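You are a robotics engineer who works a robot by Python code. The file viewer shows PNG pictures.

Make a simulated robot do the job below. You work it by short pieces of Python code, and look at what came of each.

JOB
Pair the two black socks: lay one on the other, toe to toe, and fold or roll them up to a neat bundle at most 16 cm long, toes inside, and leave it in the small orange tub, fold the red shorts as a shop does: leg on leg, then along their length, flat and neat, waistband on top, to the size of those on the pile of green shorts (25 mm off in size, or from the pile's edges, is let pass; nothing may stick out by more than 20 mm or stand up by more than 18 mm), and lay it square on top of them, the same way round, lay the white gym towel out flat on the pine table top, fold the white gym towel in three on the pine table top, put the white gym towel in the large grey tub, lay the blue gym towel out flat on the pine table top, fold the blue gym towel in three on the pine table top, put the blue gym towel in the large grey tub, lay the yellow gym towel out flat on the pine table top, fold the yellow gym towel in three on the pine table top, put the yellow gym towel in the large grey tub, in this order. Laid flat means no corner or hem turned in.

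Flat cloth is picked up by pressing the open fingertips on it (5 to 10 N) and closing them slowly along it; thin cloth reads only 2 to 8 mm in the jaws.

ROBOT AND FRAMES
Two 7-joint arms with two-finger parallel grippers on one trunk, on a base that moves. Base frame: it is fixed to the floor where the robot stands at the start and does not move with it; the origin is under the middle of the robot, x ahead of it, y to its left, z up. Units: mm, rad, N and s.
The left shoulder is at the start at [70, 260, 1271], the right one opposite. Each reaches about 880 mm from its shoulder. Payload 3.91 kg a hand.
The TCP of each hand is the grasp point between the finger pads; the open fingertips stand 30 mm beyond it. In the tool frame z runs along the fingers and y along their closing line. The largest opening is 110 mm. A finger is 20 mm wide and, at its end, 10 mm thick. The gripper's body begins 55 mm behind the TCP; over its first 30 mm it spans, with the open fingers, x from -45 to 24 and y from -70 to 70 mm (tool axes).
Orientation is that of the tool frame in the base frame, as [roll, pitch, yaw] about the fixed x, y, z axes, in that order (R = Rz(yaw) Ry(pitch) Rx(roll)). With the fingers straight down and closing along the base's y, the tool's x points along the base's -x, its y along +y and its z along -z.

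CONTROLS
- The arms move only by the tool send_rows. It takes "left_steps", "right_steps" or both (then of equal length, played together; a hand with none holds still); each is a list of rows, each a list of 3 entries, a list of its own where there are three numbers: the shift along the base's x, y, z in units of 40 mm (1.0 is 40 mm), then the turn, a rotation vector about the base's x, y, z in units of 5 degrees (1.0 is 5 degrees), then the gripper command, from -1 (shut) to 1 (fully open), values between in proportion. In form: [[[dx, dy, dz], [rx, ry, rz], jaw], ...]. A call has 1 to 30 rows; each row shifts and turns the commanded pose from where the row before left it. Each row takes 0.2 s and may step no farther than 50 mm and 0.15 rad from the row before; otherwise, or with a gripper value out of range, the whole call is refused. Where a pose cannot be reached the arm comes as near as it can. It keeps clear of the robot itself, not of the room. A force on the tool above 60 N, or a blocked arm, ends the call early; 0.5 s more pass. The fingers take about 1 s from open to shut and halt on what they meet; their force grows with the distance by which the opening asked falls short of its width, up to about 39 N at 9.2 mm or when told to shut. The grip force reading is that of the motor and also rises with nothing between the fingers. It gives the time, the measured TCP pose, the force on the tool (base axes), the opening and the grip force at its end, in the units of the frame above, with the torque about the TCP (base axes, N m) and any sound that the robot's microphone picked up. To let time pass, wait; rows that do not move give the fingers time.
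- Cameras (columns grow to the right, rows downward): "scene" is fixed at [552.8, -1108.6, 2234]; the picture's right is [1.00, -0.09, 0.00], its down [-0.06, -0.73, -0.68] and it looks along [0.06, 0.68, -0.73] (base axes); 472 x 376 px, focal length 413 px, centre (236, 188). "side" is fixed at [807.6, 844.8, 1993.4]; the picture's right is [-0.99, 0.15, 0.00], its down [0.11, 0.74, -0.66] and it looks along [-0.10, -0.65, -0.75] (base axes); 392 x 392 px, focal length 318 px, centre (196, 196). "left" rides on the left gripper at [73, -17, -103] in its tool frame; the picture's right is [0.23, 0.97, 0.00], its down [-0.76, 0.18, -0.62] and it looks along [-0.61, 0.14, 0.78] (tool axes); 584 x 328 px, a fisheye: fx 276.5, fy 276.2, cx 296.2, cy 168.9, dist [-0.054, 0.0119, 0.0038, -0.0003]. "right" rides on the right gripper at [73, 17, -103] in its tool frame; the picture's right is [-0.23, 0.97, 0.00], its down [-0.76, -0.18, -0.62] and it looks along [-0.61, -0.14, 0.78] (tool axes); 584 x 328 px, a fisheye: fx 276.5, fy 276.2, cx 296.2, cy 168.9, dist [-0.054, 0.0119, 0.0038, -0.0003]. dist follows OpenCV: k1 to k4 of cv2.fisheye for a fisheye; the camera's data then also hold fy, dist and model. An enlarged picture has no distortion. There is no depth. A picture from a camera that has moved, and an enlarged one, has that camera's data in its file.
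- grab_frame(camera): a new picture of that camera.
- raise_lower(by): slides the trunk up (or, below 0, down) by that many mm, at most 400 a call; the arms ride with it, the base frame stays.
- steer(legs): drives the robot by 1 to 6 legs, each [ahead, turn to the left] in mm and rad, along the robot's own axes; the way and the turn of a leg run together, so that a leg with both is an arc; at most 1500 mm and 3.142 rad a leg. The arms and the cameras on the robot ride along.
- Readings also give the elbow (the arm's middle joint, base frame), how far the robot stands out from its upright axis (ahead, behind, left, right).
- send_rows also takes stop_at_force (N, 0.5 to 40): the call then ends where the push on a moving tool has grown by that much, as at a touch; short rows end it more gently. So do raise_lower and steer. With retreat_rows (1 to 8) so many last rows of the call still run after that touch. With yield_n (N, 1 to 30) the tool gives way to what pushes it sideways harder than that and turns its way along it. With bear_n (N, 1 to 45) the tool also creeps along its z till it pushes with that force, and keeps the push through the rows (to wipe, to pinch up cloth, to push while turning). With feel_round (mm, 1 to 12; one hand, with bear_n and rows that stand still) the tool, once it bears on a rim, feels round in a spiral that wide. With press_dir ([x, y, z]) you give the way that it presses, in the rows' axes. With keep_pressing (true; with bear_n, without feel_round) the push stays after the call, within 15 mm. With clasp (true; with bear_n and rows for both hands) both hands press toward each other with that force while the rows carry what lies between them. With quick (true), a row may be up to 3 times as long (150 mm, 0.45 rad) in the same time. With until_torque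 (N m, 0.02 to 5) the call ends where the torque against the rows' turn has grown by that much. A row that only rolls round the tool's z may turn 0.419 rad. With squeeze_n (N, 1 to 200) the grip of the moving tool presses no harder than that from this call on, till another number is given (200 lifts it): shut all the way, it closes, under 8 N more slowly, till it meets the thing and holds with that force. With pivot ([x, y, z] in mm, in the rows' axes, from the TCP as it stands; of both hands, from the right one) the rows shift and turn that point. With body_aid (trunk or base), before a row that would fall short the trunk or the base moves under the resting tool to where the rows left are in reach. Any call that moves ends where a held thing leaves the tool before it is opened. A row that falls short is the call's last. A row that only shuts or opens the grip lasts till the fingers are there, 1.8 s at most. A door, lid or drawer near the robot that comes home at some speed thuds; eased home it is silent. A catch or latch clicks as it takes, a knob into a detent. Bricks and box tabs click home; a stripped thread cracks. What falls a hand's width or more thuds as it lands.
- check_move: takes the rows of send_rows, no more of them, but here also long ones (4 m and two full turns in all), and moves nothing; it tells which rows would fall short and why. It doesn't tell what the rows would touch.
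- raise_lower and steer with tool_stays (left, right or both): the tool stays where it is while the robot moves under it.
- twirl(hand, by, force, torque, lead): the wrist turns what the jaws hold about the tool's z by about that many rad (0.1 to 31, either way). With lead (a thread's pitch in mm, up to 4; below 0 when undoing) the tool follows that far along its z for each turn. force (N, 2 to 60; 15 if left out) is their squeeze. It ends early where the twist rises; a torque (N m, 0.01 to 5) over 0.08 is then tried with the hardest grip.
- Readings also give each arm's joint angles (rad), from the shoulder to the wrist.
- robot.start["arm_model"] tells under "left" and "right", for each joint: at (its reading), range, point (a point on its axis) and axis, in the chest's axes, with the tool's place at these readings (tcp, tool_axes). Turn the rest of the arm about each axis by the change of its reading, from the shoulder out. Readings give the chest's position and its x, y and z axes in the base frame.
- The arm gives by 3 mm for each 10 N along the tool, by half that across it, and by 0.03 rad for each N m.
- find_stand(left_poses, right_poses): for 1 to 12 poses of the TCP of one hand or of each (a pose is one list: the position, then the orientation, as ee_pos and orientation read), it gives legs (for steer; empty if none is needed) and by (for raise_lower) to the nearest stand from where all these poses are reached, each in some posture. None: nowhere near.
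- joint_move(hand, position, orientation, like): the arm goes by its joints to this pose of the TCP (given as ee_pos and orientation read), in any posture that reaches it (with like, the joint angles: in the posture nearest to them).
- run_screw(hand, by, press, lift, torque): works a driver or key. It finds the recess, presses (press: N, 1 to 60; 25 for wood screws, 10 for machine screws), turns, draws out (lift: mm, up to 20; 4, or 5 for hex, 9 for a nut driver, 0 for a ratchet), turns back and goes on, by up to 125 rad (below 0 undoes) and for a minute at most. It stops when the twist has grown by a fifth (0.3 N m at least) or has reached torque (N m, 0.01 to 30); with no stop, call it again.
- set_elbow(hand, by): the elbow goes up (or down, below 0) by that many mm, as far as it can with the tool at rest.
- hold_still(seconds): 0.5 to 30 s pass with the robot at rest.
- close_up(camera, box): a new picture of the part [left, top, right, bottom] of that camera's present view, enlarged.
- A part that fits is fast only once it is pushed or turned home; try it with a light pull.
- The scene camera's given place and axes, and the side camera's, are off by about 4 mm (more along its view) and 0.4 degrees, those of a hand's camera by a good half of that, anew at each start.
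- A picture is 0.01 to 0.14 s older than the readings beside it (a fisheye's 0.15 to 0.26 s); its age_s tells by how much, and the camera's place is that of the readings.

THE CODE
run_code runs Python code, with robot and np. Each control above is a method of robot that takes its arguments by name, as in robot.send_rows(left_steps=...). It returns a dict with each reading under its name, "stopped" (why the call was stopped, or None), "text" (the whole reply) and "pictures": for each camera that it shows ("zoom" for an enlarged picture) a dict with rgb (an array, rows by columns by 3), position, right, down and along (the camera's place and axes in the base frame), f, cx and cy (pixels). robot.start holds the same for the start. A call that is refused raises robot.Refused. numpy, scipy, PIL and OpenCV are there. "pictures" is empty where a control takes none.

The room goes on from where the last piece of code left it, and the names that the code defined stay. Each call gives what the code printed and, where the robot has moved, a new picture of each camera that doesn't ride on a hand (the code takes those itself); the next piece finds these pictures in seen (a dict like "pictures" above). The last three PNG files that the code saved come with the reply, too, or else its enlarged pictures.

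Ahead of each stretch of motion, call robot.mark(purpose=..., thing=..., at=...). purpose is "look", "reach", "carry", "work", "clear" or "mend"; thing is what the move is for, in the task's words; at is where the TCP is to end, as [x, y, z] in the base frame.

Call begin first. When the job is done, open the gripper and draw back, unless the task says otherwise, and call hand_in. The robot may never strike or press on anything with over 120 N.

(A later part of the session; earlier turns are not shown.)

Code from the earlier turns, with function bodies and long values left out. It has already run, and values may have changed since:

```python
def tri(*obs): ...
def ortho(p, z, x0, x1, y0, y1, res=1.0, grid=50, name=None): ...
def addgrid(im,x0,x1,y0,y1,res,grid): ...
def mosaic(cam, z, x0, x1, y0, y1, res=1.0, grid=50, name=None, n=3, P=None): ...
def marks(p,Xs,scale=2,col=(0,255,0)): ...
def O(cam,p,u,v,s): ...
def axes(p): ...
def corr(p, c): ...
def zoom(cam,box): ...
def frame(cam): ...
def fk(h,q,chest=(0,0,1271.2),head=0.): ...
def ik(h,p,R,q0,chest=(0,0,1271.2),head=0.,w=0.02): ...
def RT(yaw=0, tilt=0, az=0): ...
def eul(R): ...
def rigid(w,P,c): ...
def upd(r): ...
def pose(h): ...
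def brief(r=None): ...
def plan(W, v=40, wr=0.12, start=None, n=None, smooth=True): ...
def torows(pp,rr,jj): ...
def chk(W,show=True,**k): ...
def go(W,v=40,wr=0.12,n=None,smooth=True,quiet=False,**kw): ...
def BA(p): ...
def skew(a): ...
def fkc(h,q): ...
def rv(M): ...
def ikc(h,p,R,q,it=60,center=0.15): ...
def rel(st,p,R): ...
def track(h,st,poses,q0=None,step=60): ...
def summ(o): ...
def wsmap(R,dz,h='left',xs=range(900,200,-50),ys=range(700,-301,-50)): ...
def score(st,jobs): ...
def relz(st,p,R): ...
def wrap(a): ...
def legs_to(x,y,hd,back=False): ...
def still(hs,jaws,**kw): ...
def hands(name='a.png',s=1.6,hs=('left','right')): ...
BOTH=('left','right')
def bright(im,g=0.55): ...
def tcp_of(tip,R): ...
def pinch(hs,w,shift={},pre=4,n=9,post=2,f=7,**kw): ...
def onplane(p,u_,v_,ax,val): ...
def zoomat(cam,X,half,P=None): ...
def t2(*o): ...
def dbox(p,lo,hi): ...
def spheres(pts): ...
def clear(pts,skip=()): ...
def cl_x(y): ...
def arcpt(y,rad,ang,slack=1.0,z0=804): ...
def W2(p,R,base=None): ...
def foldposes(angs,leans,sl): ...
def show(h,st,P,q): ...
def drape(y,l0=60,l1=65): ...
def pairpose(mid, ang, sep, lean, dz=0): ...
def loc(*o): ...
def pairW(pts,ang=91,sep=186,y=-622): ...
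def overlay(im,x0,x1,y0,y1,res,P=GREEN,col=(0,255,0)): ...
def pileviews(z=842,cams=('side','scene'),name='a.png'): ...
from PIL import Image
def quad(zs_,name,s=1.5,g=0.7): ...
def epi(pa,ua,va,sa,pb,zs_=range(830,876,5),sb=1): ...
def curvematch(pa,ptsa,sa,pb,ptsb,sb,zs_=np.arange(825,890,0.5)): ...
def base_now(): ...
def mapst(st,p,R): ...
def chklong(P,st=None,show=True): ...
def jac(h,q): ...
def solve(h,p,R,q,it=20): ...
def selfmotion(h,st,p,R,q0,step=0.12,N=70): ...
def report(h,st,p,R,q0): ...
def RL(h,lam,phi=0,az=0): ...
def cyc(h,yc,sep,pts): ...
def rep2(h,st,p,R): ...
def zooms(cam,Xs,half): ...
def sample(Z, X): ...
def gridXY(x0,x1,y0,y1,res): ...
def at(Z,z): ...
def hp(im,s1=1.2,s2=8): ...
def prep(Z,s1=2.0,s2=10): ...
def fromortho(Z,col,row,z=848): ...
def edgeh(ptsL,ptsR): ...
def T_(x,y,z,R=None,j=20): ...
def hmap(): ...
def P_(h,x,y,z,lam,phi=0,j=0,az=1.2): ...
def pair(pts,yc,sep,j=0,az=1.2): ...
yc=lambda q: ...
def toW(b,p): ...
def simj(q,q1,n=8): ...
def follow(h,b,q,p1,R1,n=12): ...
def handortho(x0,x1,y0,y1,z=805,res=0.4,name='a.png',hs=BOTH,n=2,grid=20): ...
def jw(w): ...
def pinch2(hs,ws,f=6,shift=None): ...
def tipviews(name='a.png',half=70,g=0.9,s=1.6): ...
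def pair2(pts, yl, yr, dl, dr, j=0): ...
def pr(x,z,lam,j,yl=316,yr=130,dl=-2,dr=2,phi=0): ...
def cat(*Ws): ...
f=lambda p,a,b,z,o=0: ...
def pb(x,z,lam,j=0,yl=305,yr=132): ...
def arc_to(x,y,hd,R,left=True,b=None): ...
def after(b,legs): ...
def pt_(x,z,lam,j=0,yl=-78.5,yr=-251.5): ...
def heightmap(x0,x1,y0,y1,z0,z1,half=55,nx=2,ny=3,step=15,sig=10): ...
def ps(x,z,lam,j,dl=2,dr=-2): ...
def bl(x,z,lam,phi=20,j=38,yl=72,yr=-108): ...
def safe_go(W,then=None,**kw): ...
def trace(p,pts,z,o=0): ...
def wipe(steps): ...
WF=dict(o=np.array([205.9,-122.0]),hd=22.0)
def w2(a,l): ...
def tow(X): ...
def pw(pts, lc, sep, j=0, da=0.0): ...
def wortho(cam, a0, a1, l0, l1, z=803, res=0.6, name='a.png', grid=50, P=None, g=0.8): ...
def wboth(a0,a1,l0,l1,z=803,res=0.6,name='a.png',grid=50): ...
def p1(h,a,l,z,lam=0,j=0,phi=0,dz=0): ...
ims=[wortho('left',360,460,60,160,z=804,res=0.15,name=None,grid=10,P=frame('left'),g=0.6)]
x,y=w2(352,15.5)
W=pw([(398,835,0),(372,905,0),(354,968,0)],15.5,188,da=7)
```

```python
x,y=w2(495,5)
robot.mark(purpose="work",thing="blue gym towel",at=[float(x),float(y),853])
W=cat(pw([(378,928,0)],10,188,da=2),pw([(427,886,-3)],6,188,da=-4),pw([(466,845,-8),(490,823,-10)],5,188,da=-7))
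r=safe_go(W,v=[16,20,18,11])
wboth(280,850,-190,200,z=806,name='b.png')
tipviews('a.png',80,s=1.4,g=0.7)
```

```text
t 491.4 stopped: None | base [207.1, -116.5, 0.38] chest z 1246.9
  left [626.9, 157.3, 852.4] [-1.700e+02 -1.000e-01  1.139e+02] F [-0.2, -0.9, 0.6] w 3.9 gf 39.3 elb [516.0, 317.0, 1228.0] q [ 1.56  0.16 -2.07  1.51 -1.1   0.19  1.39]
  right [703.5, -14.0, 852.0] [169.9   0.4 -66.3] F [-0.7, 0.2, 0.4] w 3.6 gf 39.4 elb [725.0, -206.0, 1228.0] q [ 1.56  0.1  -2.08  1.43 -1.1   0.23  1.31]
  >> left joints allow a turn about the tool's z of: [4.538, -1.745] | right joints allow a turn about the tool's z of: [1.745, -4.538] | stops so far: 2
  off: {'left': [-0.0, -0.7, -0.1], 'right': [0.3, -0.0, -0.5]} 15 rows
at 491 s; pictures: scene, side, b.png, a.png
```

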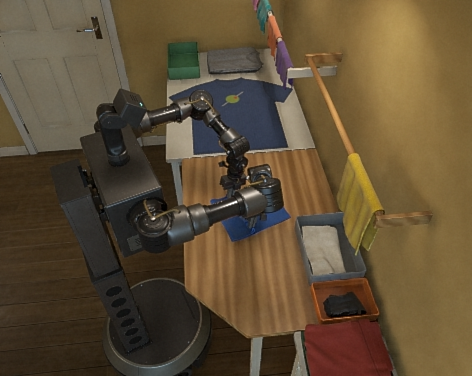

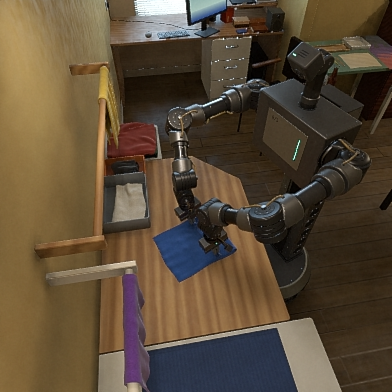

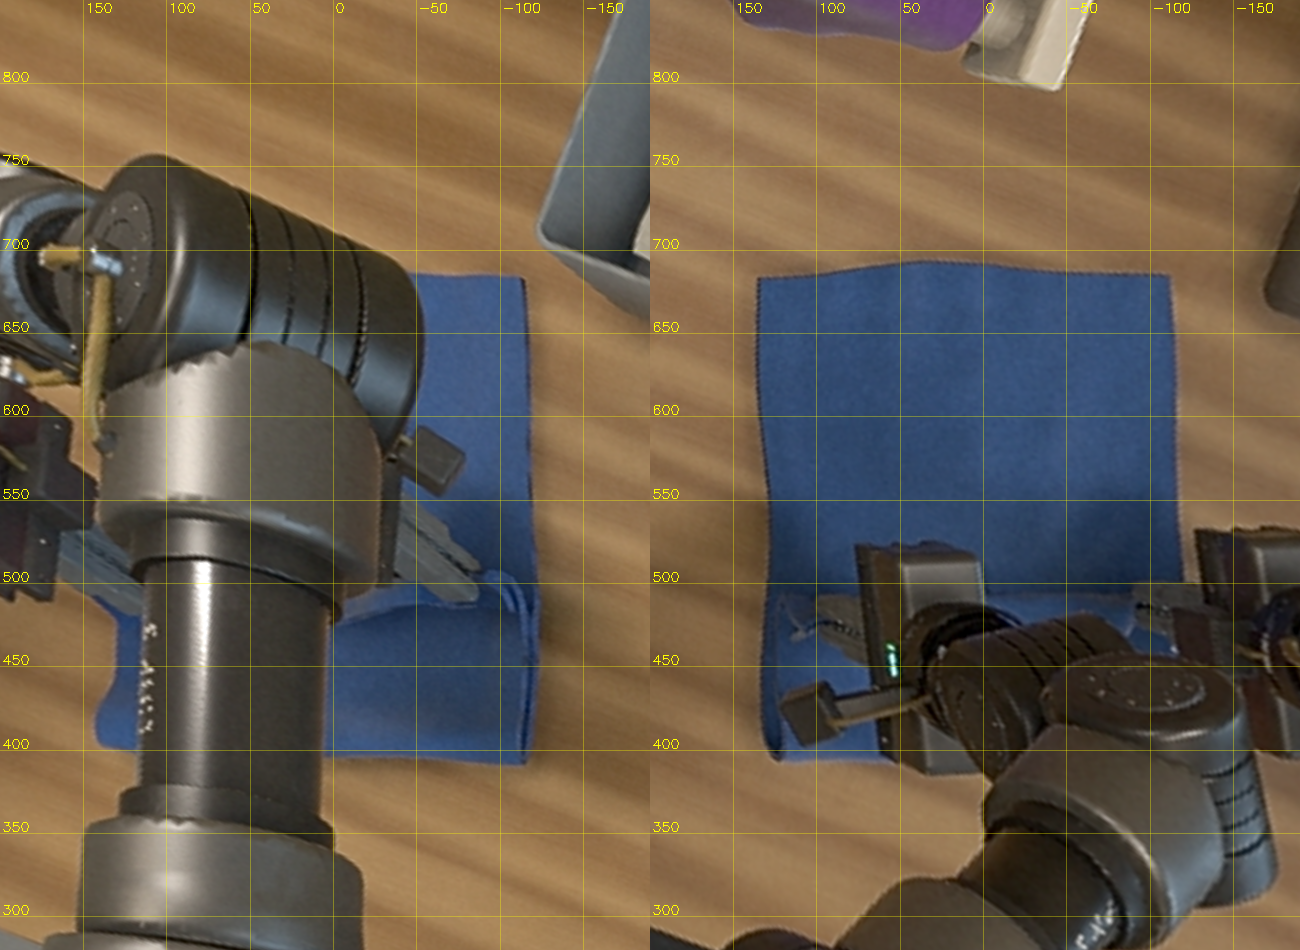

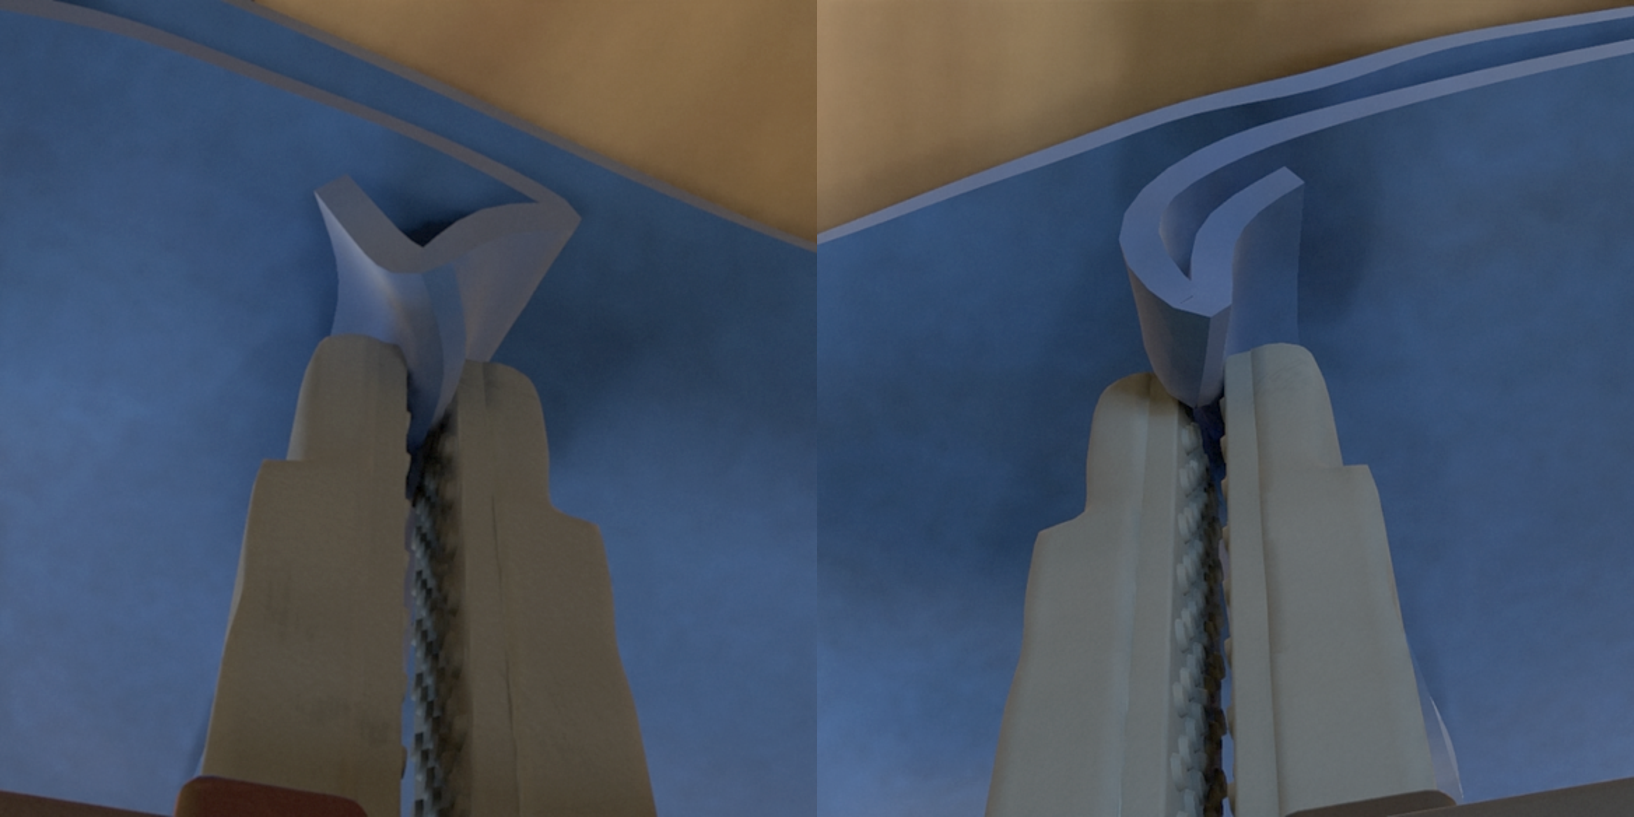

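```python
x,y=w2(500,5)
robot.mark(purpose="clear",thing="blue gym towel",at=[float(x),float(y),856])
W=pw([(494,824,-8,0,30),(499,826,-2,0,74)],5,188,da=-5)
r=go(W,n=[2,4],smooth=False)
wboth(340,720,-160,170,z=810,res=0.45,name='b.png')
tipviews('a.png',95,s=1.4,g=0.7)
```

```text
t 493.1 stopped: None | base [207.1, -116.5, 0.38] chest z 1246.7
  left [632.5, 160.2, 857.0] [-177.9   -0.2  113.3] F [-0.2, -0.5, 0.2] w 73.6 gf 0.0 elb [512.0, 324.0, 1235.0] q [ 1.58  0.18 -2.07  1.61 -1.08  0.02  1.45]
  right [706.4, -12.7, 856.6] [177.9  -0.4 -66.7] F [-0.7, 0.2, 0.2] w 73.8 gf 0.1 elb [728.0, -213.0, 1237.0] q [ 1.59  0.12 -2.09  1.56 -1.07  0.06  1.42]
  >> left joints allow a turn about the tool's z of: [4.538, -1.571] | right joints allow a turn about the tool's z of: [1.745, -4.538] | stops so far: 2
  off: {'left': [0.1, 0.2, 1.0], 'right': [-0.4, 0.0, 0.6]} 6 rows
at 493 s; pictures: scene, side, b.png, a.png
```

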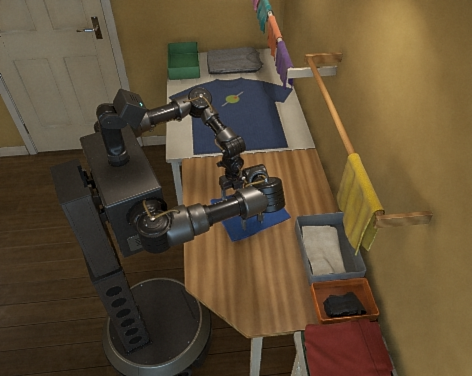

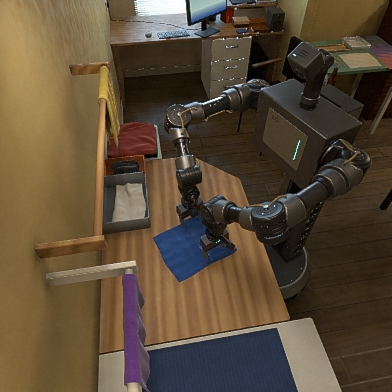

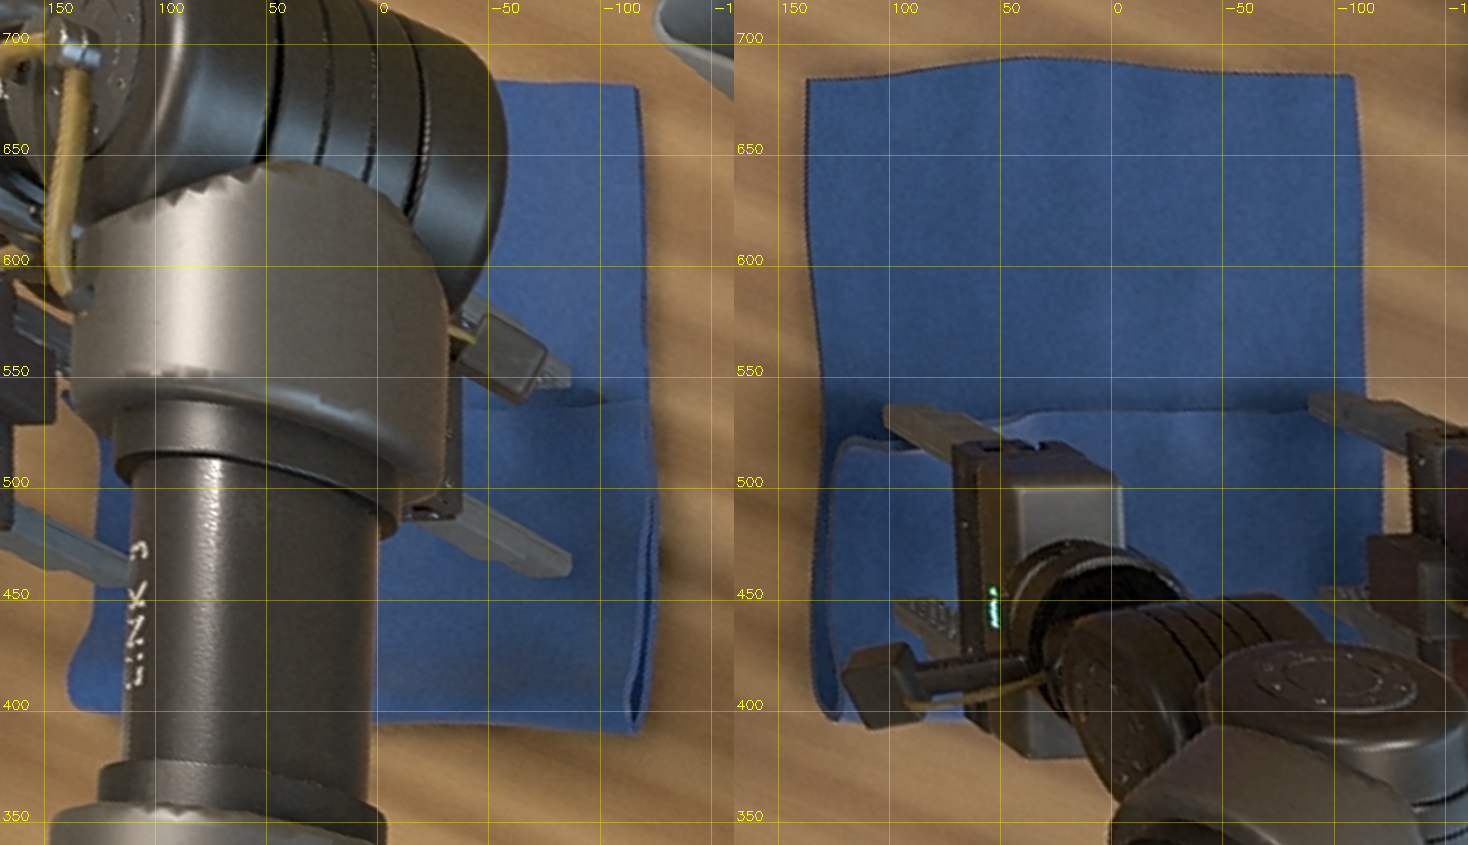

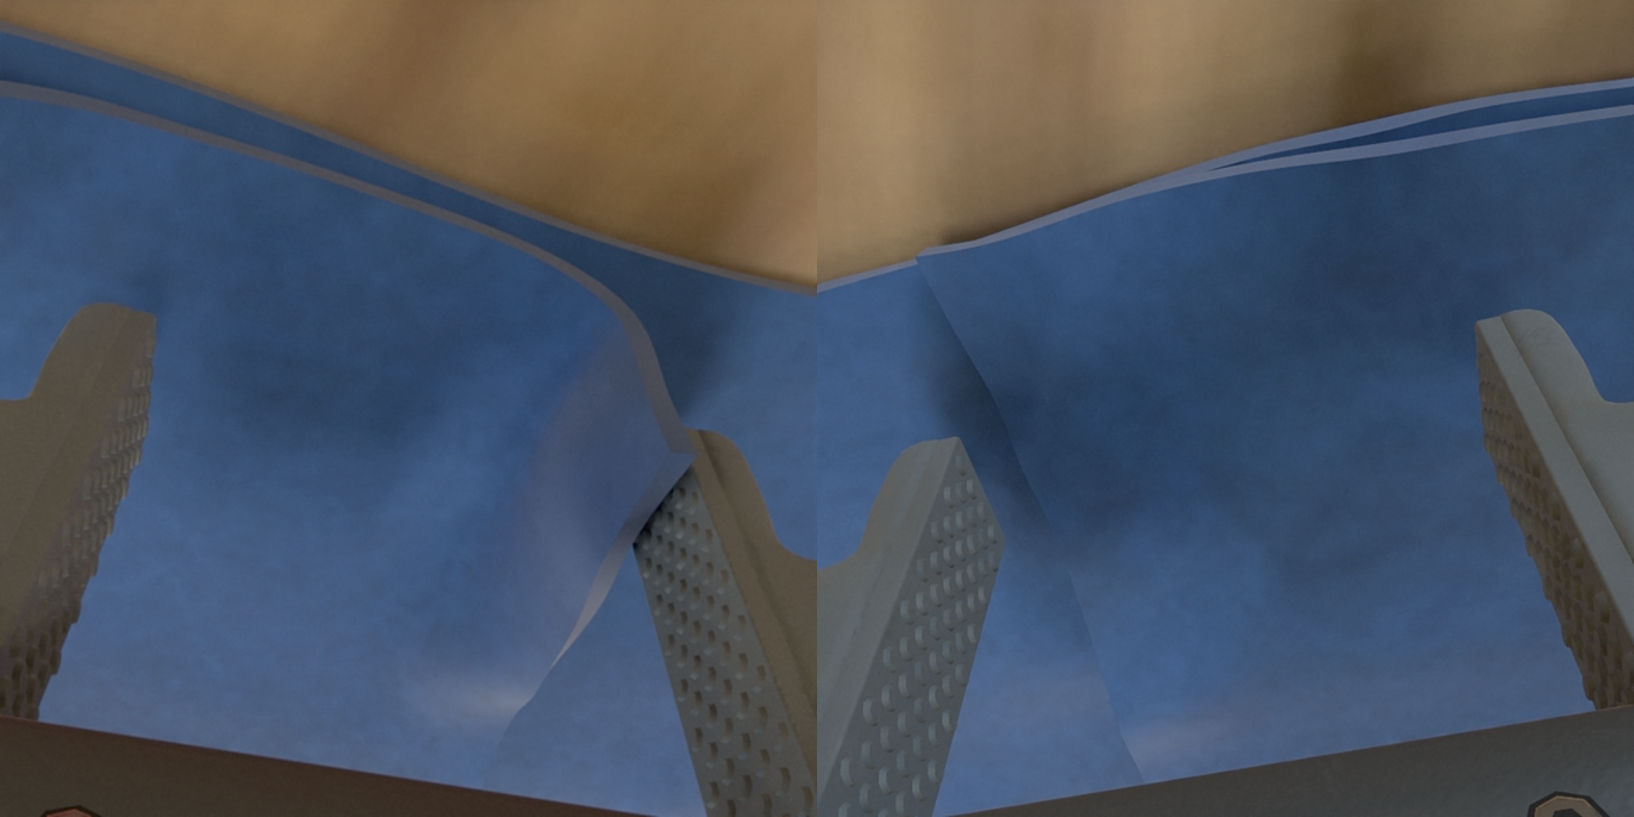

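```python
x,y=w2(655,10.5)
robot.mark(purpose="reach",thing="blue gym towel",at=[float(x),float(y),870])
W=cat(pw([(528,832,0,0,74)],5,188,da=-3),pw([(590,858,0,0,60),(655,842,0,0,42)],10.5,193,da=-2))
r=safe_go(W,v=[12,28,24])
wboth(340,720,-160,170,z=808,res=0.45,name='b.png')
ims=[]
for h,l0,l1 in (('left',50,160),('right',-140,-30)):
    ims.append(wortho(h,510,720,l0,l1,z=805,res=0.25,name=None,grid=10,P=frame(h),g=0.6))
Image.fromarray(np.hstack(ims)).save('a.png')
chklong(pw([(658,801,0)],10.5,193,da=-2))
```

```text
t 495.6 stopped: None | base [207.1, -116.5, 0.38] chest z 1248.5
  left [774.5, 225.7, 871.8] [-1.799e+02  1.000e-01  1.122e+02] F [0.1, -0.4, 0.5] w 41.6 gf 0.0 elb [544.0, 239.0, 1220.0] q [ 1.55 -0.07 -2.25  0.75 -1.05  0.46  0.96]
  right [847.6, 47.2, 872.2] [179.9   0.2 -67.4] F [-0.6, 0.1, 0.3] w 41.9 gf 0.0 elb [679.0, -120.0, 1210.0] q [ 1.52 -0.18 -2.31  0.62 -1.05  0.55  0.94]
  >> left joints allow a turn about the tool's z of: [4.189, -2.793] | right joints allow a turn about the tool's z of: [2.269, -4.189] | stops so far: 2
  off: {'left': [-0.3, 0.3, -0.2], 'right': [-0.6, 0.2, 0.2]} 9 rows
every row is in reach
at 496 s; pictures: scene, side, b.png, a.png
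```

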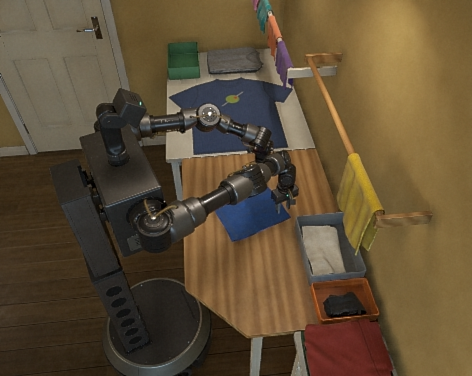

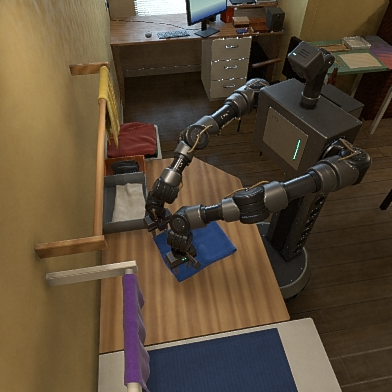

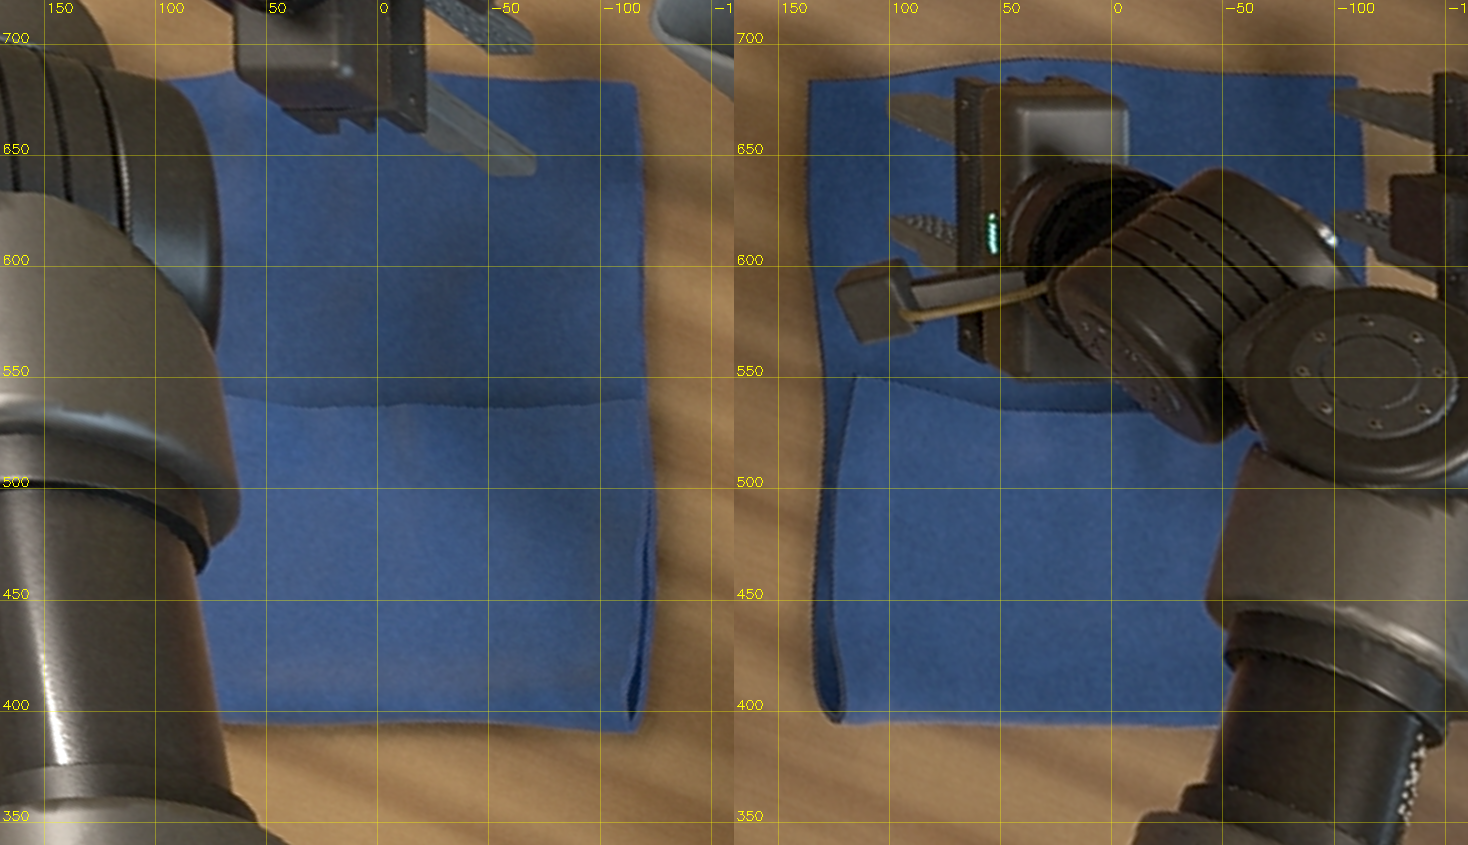

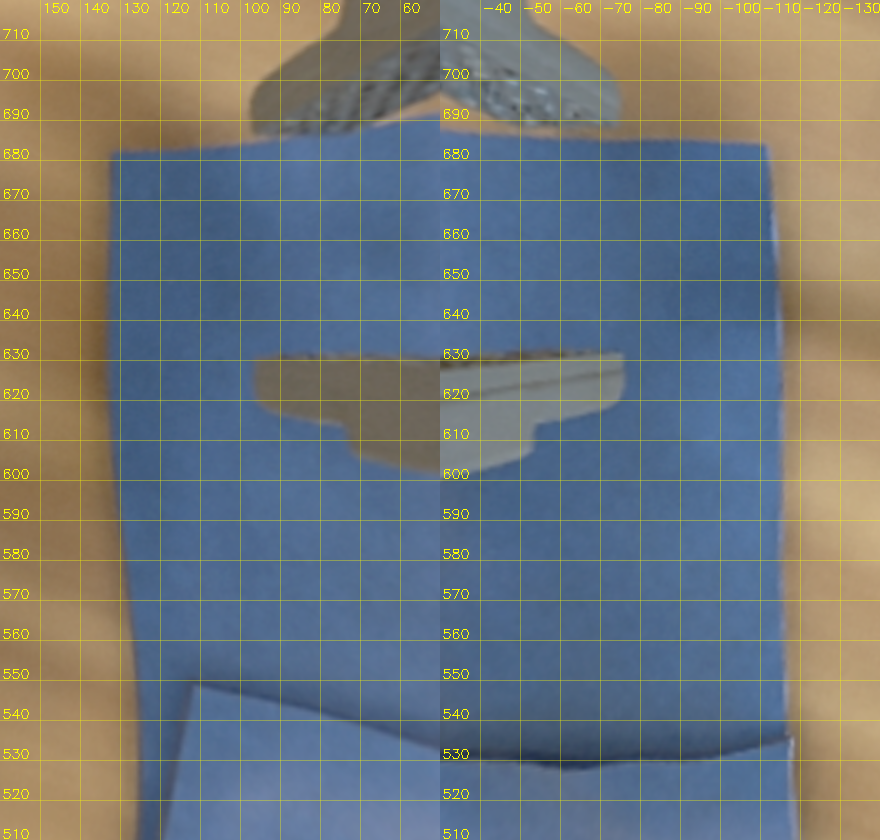

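```python
x,y=w2(657,10)
robot.mark(purpose="reach",thing="blue gym towel",at=[float(x),float(y),836])
W=pw([(657,816,0,0,42),(657,806,0,0,42)],10,192,da=-2)
r=safe_go(W,n=[2,1],quiet=True)
pinch2(BOTH,[42,42,42,34,26,18,0,0],f=7)
tipviews('a.png',70,s=1.4,g=0.7)
wboth(340,720,-160,170,z=808,res=0.45,name='b.png')
```

```text
t 499.6 stopped: None | base [207.1, -116.5, 0.38] chest z 1248.5
  left [777.0, 225.3, 833.5] [179.6  -0.2 112.5] F [-0.8, -0.4, 7.0] w 4.4 gf 24.2 elb [545.0, 216.0, 1184.0] q [ 1.45 -0.13 -2.33  0.59 -1.    0.51  0.93]
  right [850.1, 47.0, 833.5] [-179.5    0.   -68.1] F [-2.5, -0.3, 7.1] w 4.2 gf 31.8 elb [660.0, -105.0, 1170.0] q [ 1.42 -0.24 -2.44  0.44 -0.97  0.64  0.95]
  >> left joints allow a turn about the tool's z of: [4.189, -2.269] | right joints allow a turn about the tool's z of: [2.094, -4.014] | stops so far: 2
at 500 s; pictures: scene, side, a.png, b.png
```

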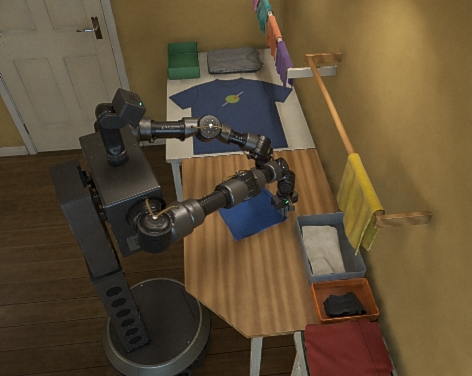

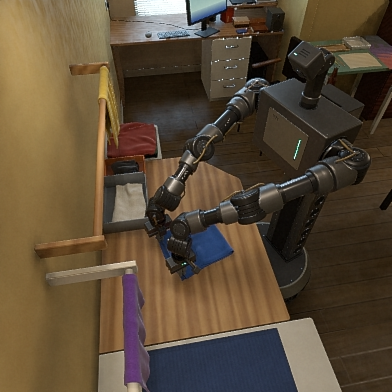

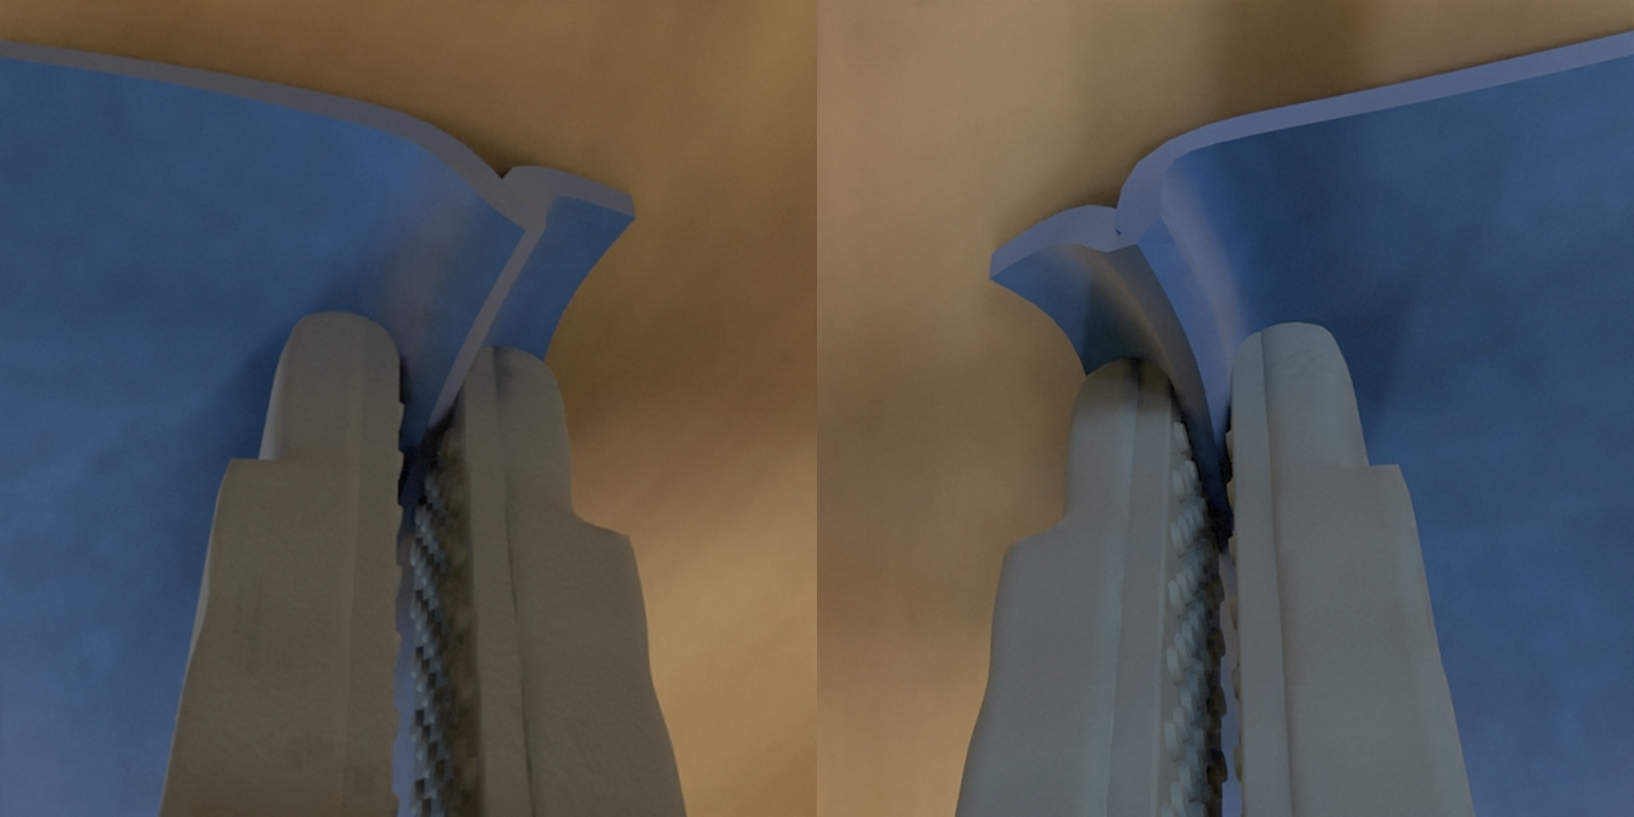

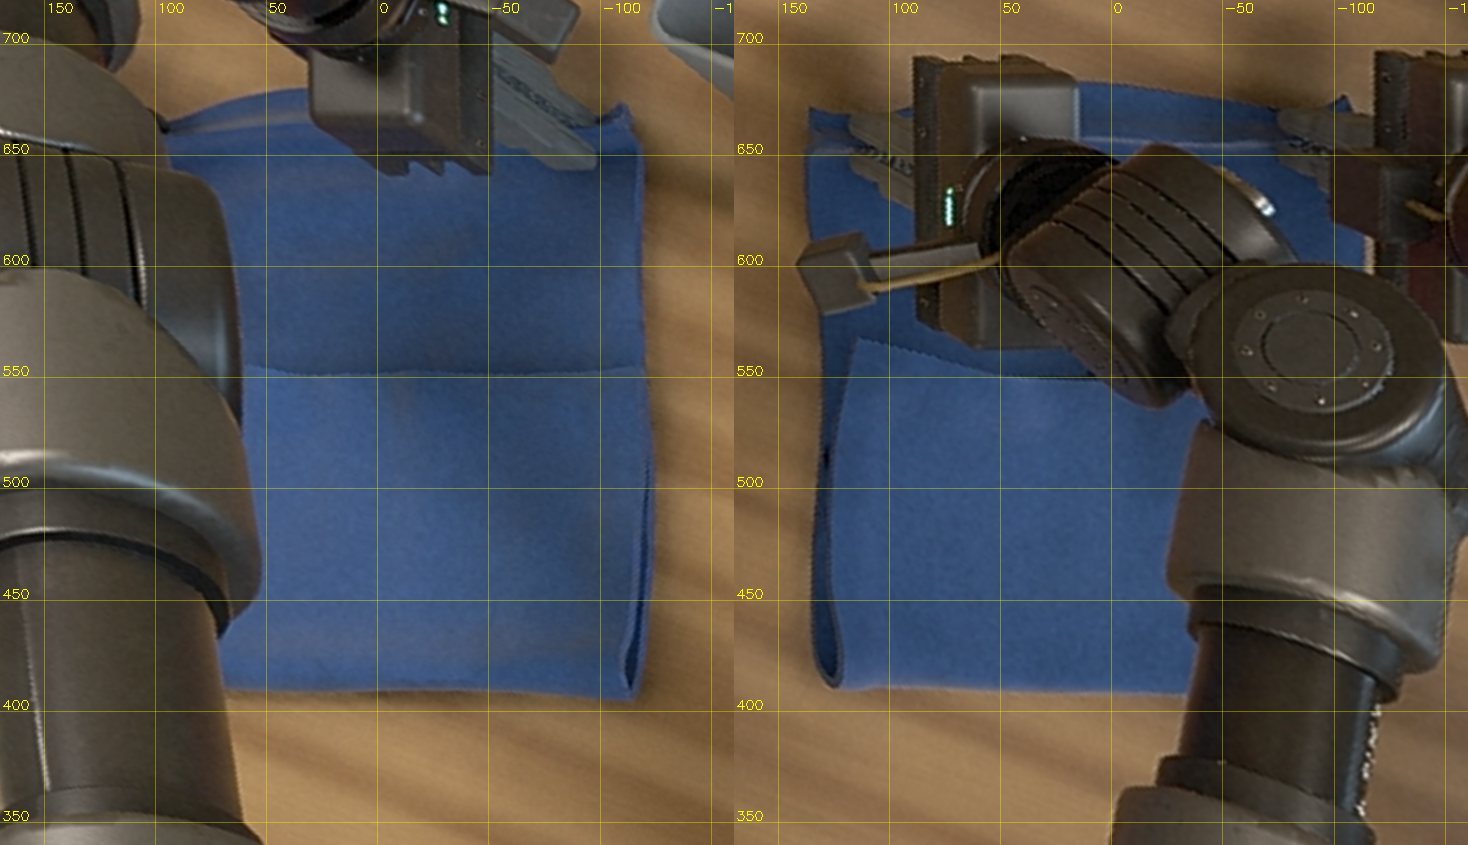

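```python
x,y=w2(464,5.5)
robot.mark(purpose="work",thing="blue gym towel",at=[float(x),float(y),859])
W=cat(pw([(647,842,0),(620,883,1)],10,192,da=-1),pw([(575,905,3),(527,898,6)],8,192,da=1),pw([(489,868,8),(469,831,10)],5.5,192,da=3))
r=safe_go(W,v=[14,18,20,20,18,14])
wboth(340,720,-160,170,z=812,res=0.45,name='b.png')
tipviews('a.png',80,s=1.4,g=0.7)
```

```text
t 503.9 stopped: None | base [207.1, -116.5, 0.38] chest z 1247.6
  left [601.1, 149.9, 856.3] [1.703e+02 1.000e-01 1.110e+02] F [0.2, -0.1, 0.3] w 4.4 gf 23.4 elb [506.0, 335.0, 1229.0] q [ 1.56  0.22 -2.06  1.89 -1.11 -0.33  1.63]
  right [670.7, -28.8, 856.7] [-1.70e+02 -1.00e-01 -6.89e+01] F [-0.5, 0.3, 0.5] w 4.2 gf 32.1 elb [732.0, -227.0, 1224.0] q [ 1.54  0.16 -2.03  1.85 -1.15 -0.32  1.69]
  >> left joints allow a turn about the tool's z of: [4.712, -1.396] | right joints allow a turn about the tool's z of: [1.396, -4.887] | stops so far: 2
  off: {'left': [-0.4, -0.5, -4.2], 'right': [0.7, 0.2, -3.8]} 19 rows
at 504 s; pictures: scene, side, b.png, a.png
```

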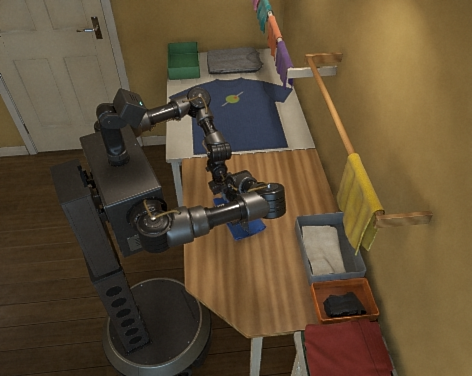

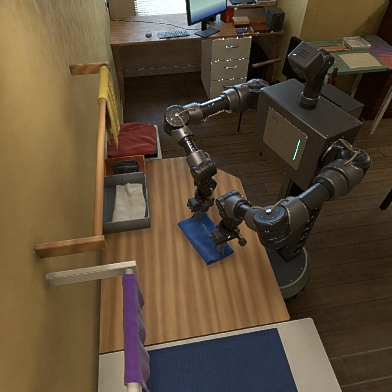

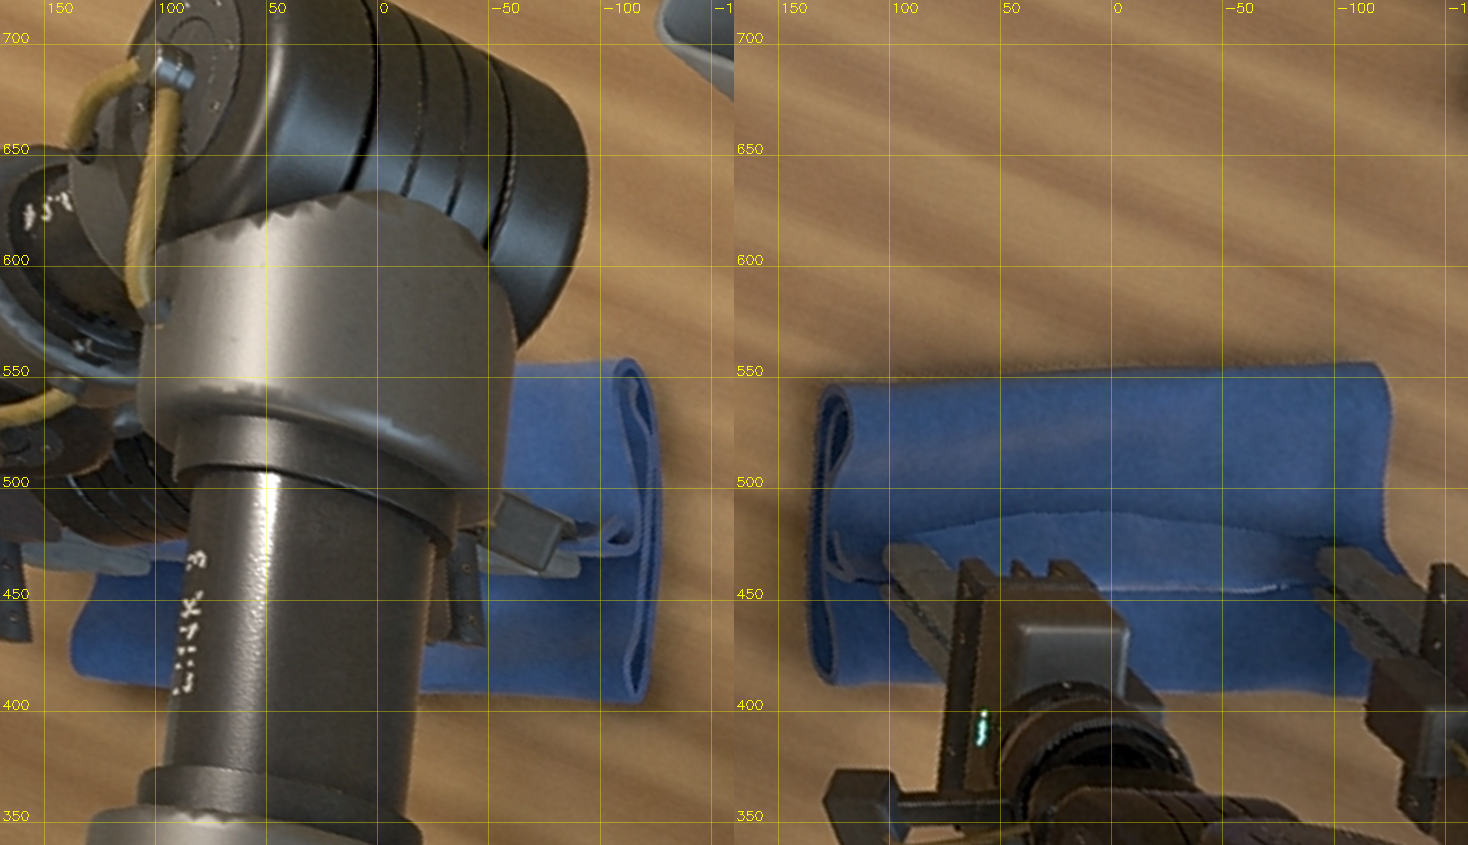

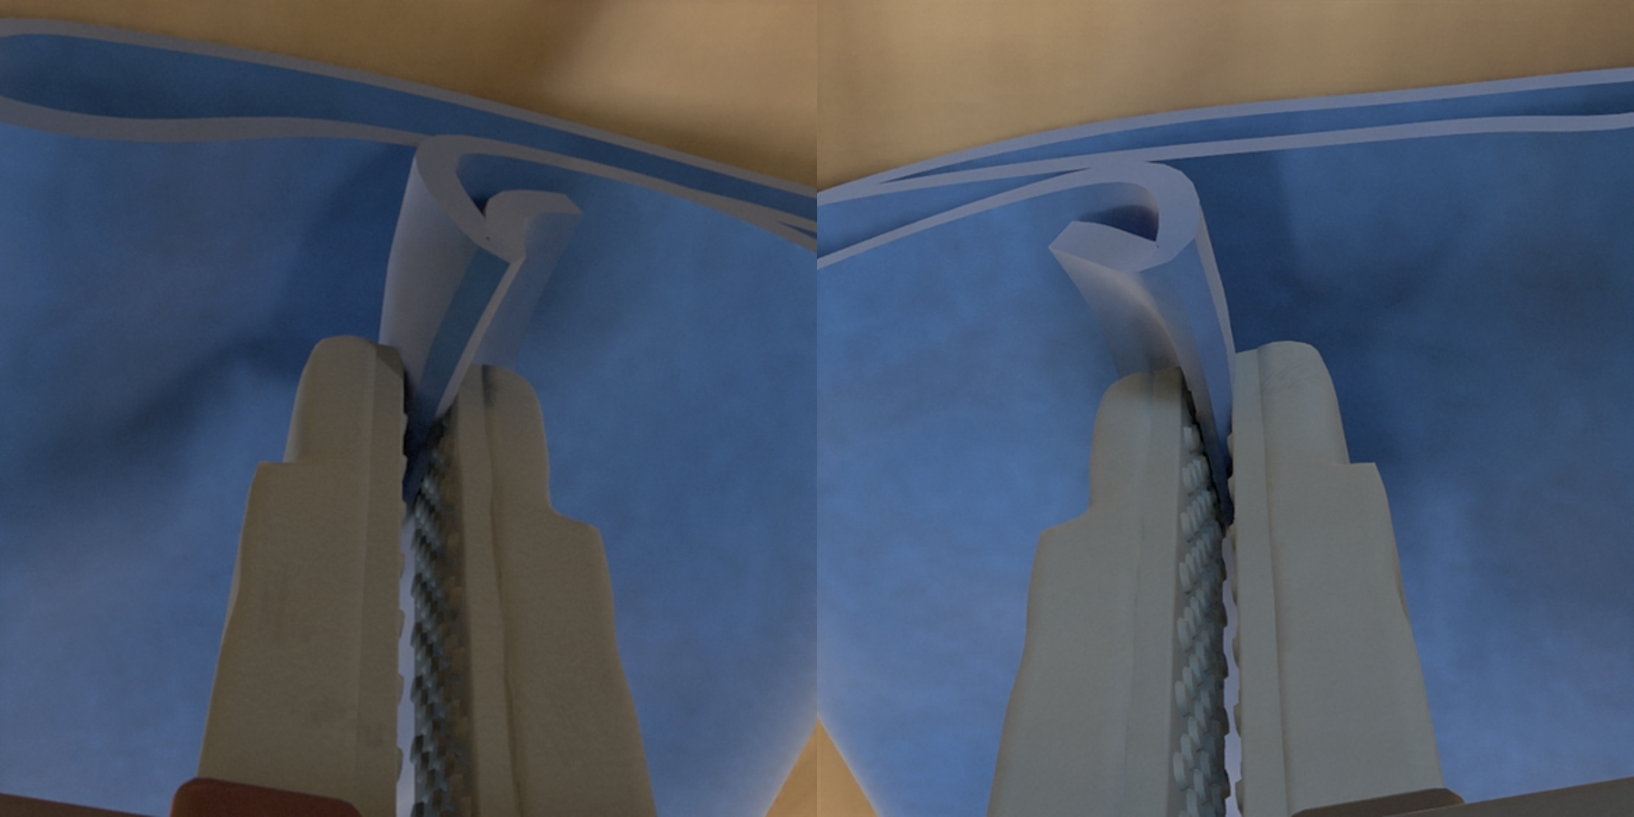

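```python
xl,yl=w2(535,125); xr,yr=w2(540,-118)
Z=[zoomat('side',[xl,yl,812],9), zoomat('scene',[xr,yr,812],9)]
quad(Z,'a.png',2.0,0.55)
hands('b.png',1.6)
```

```text
at 504 s; pictures: a.png, b.png
```

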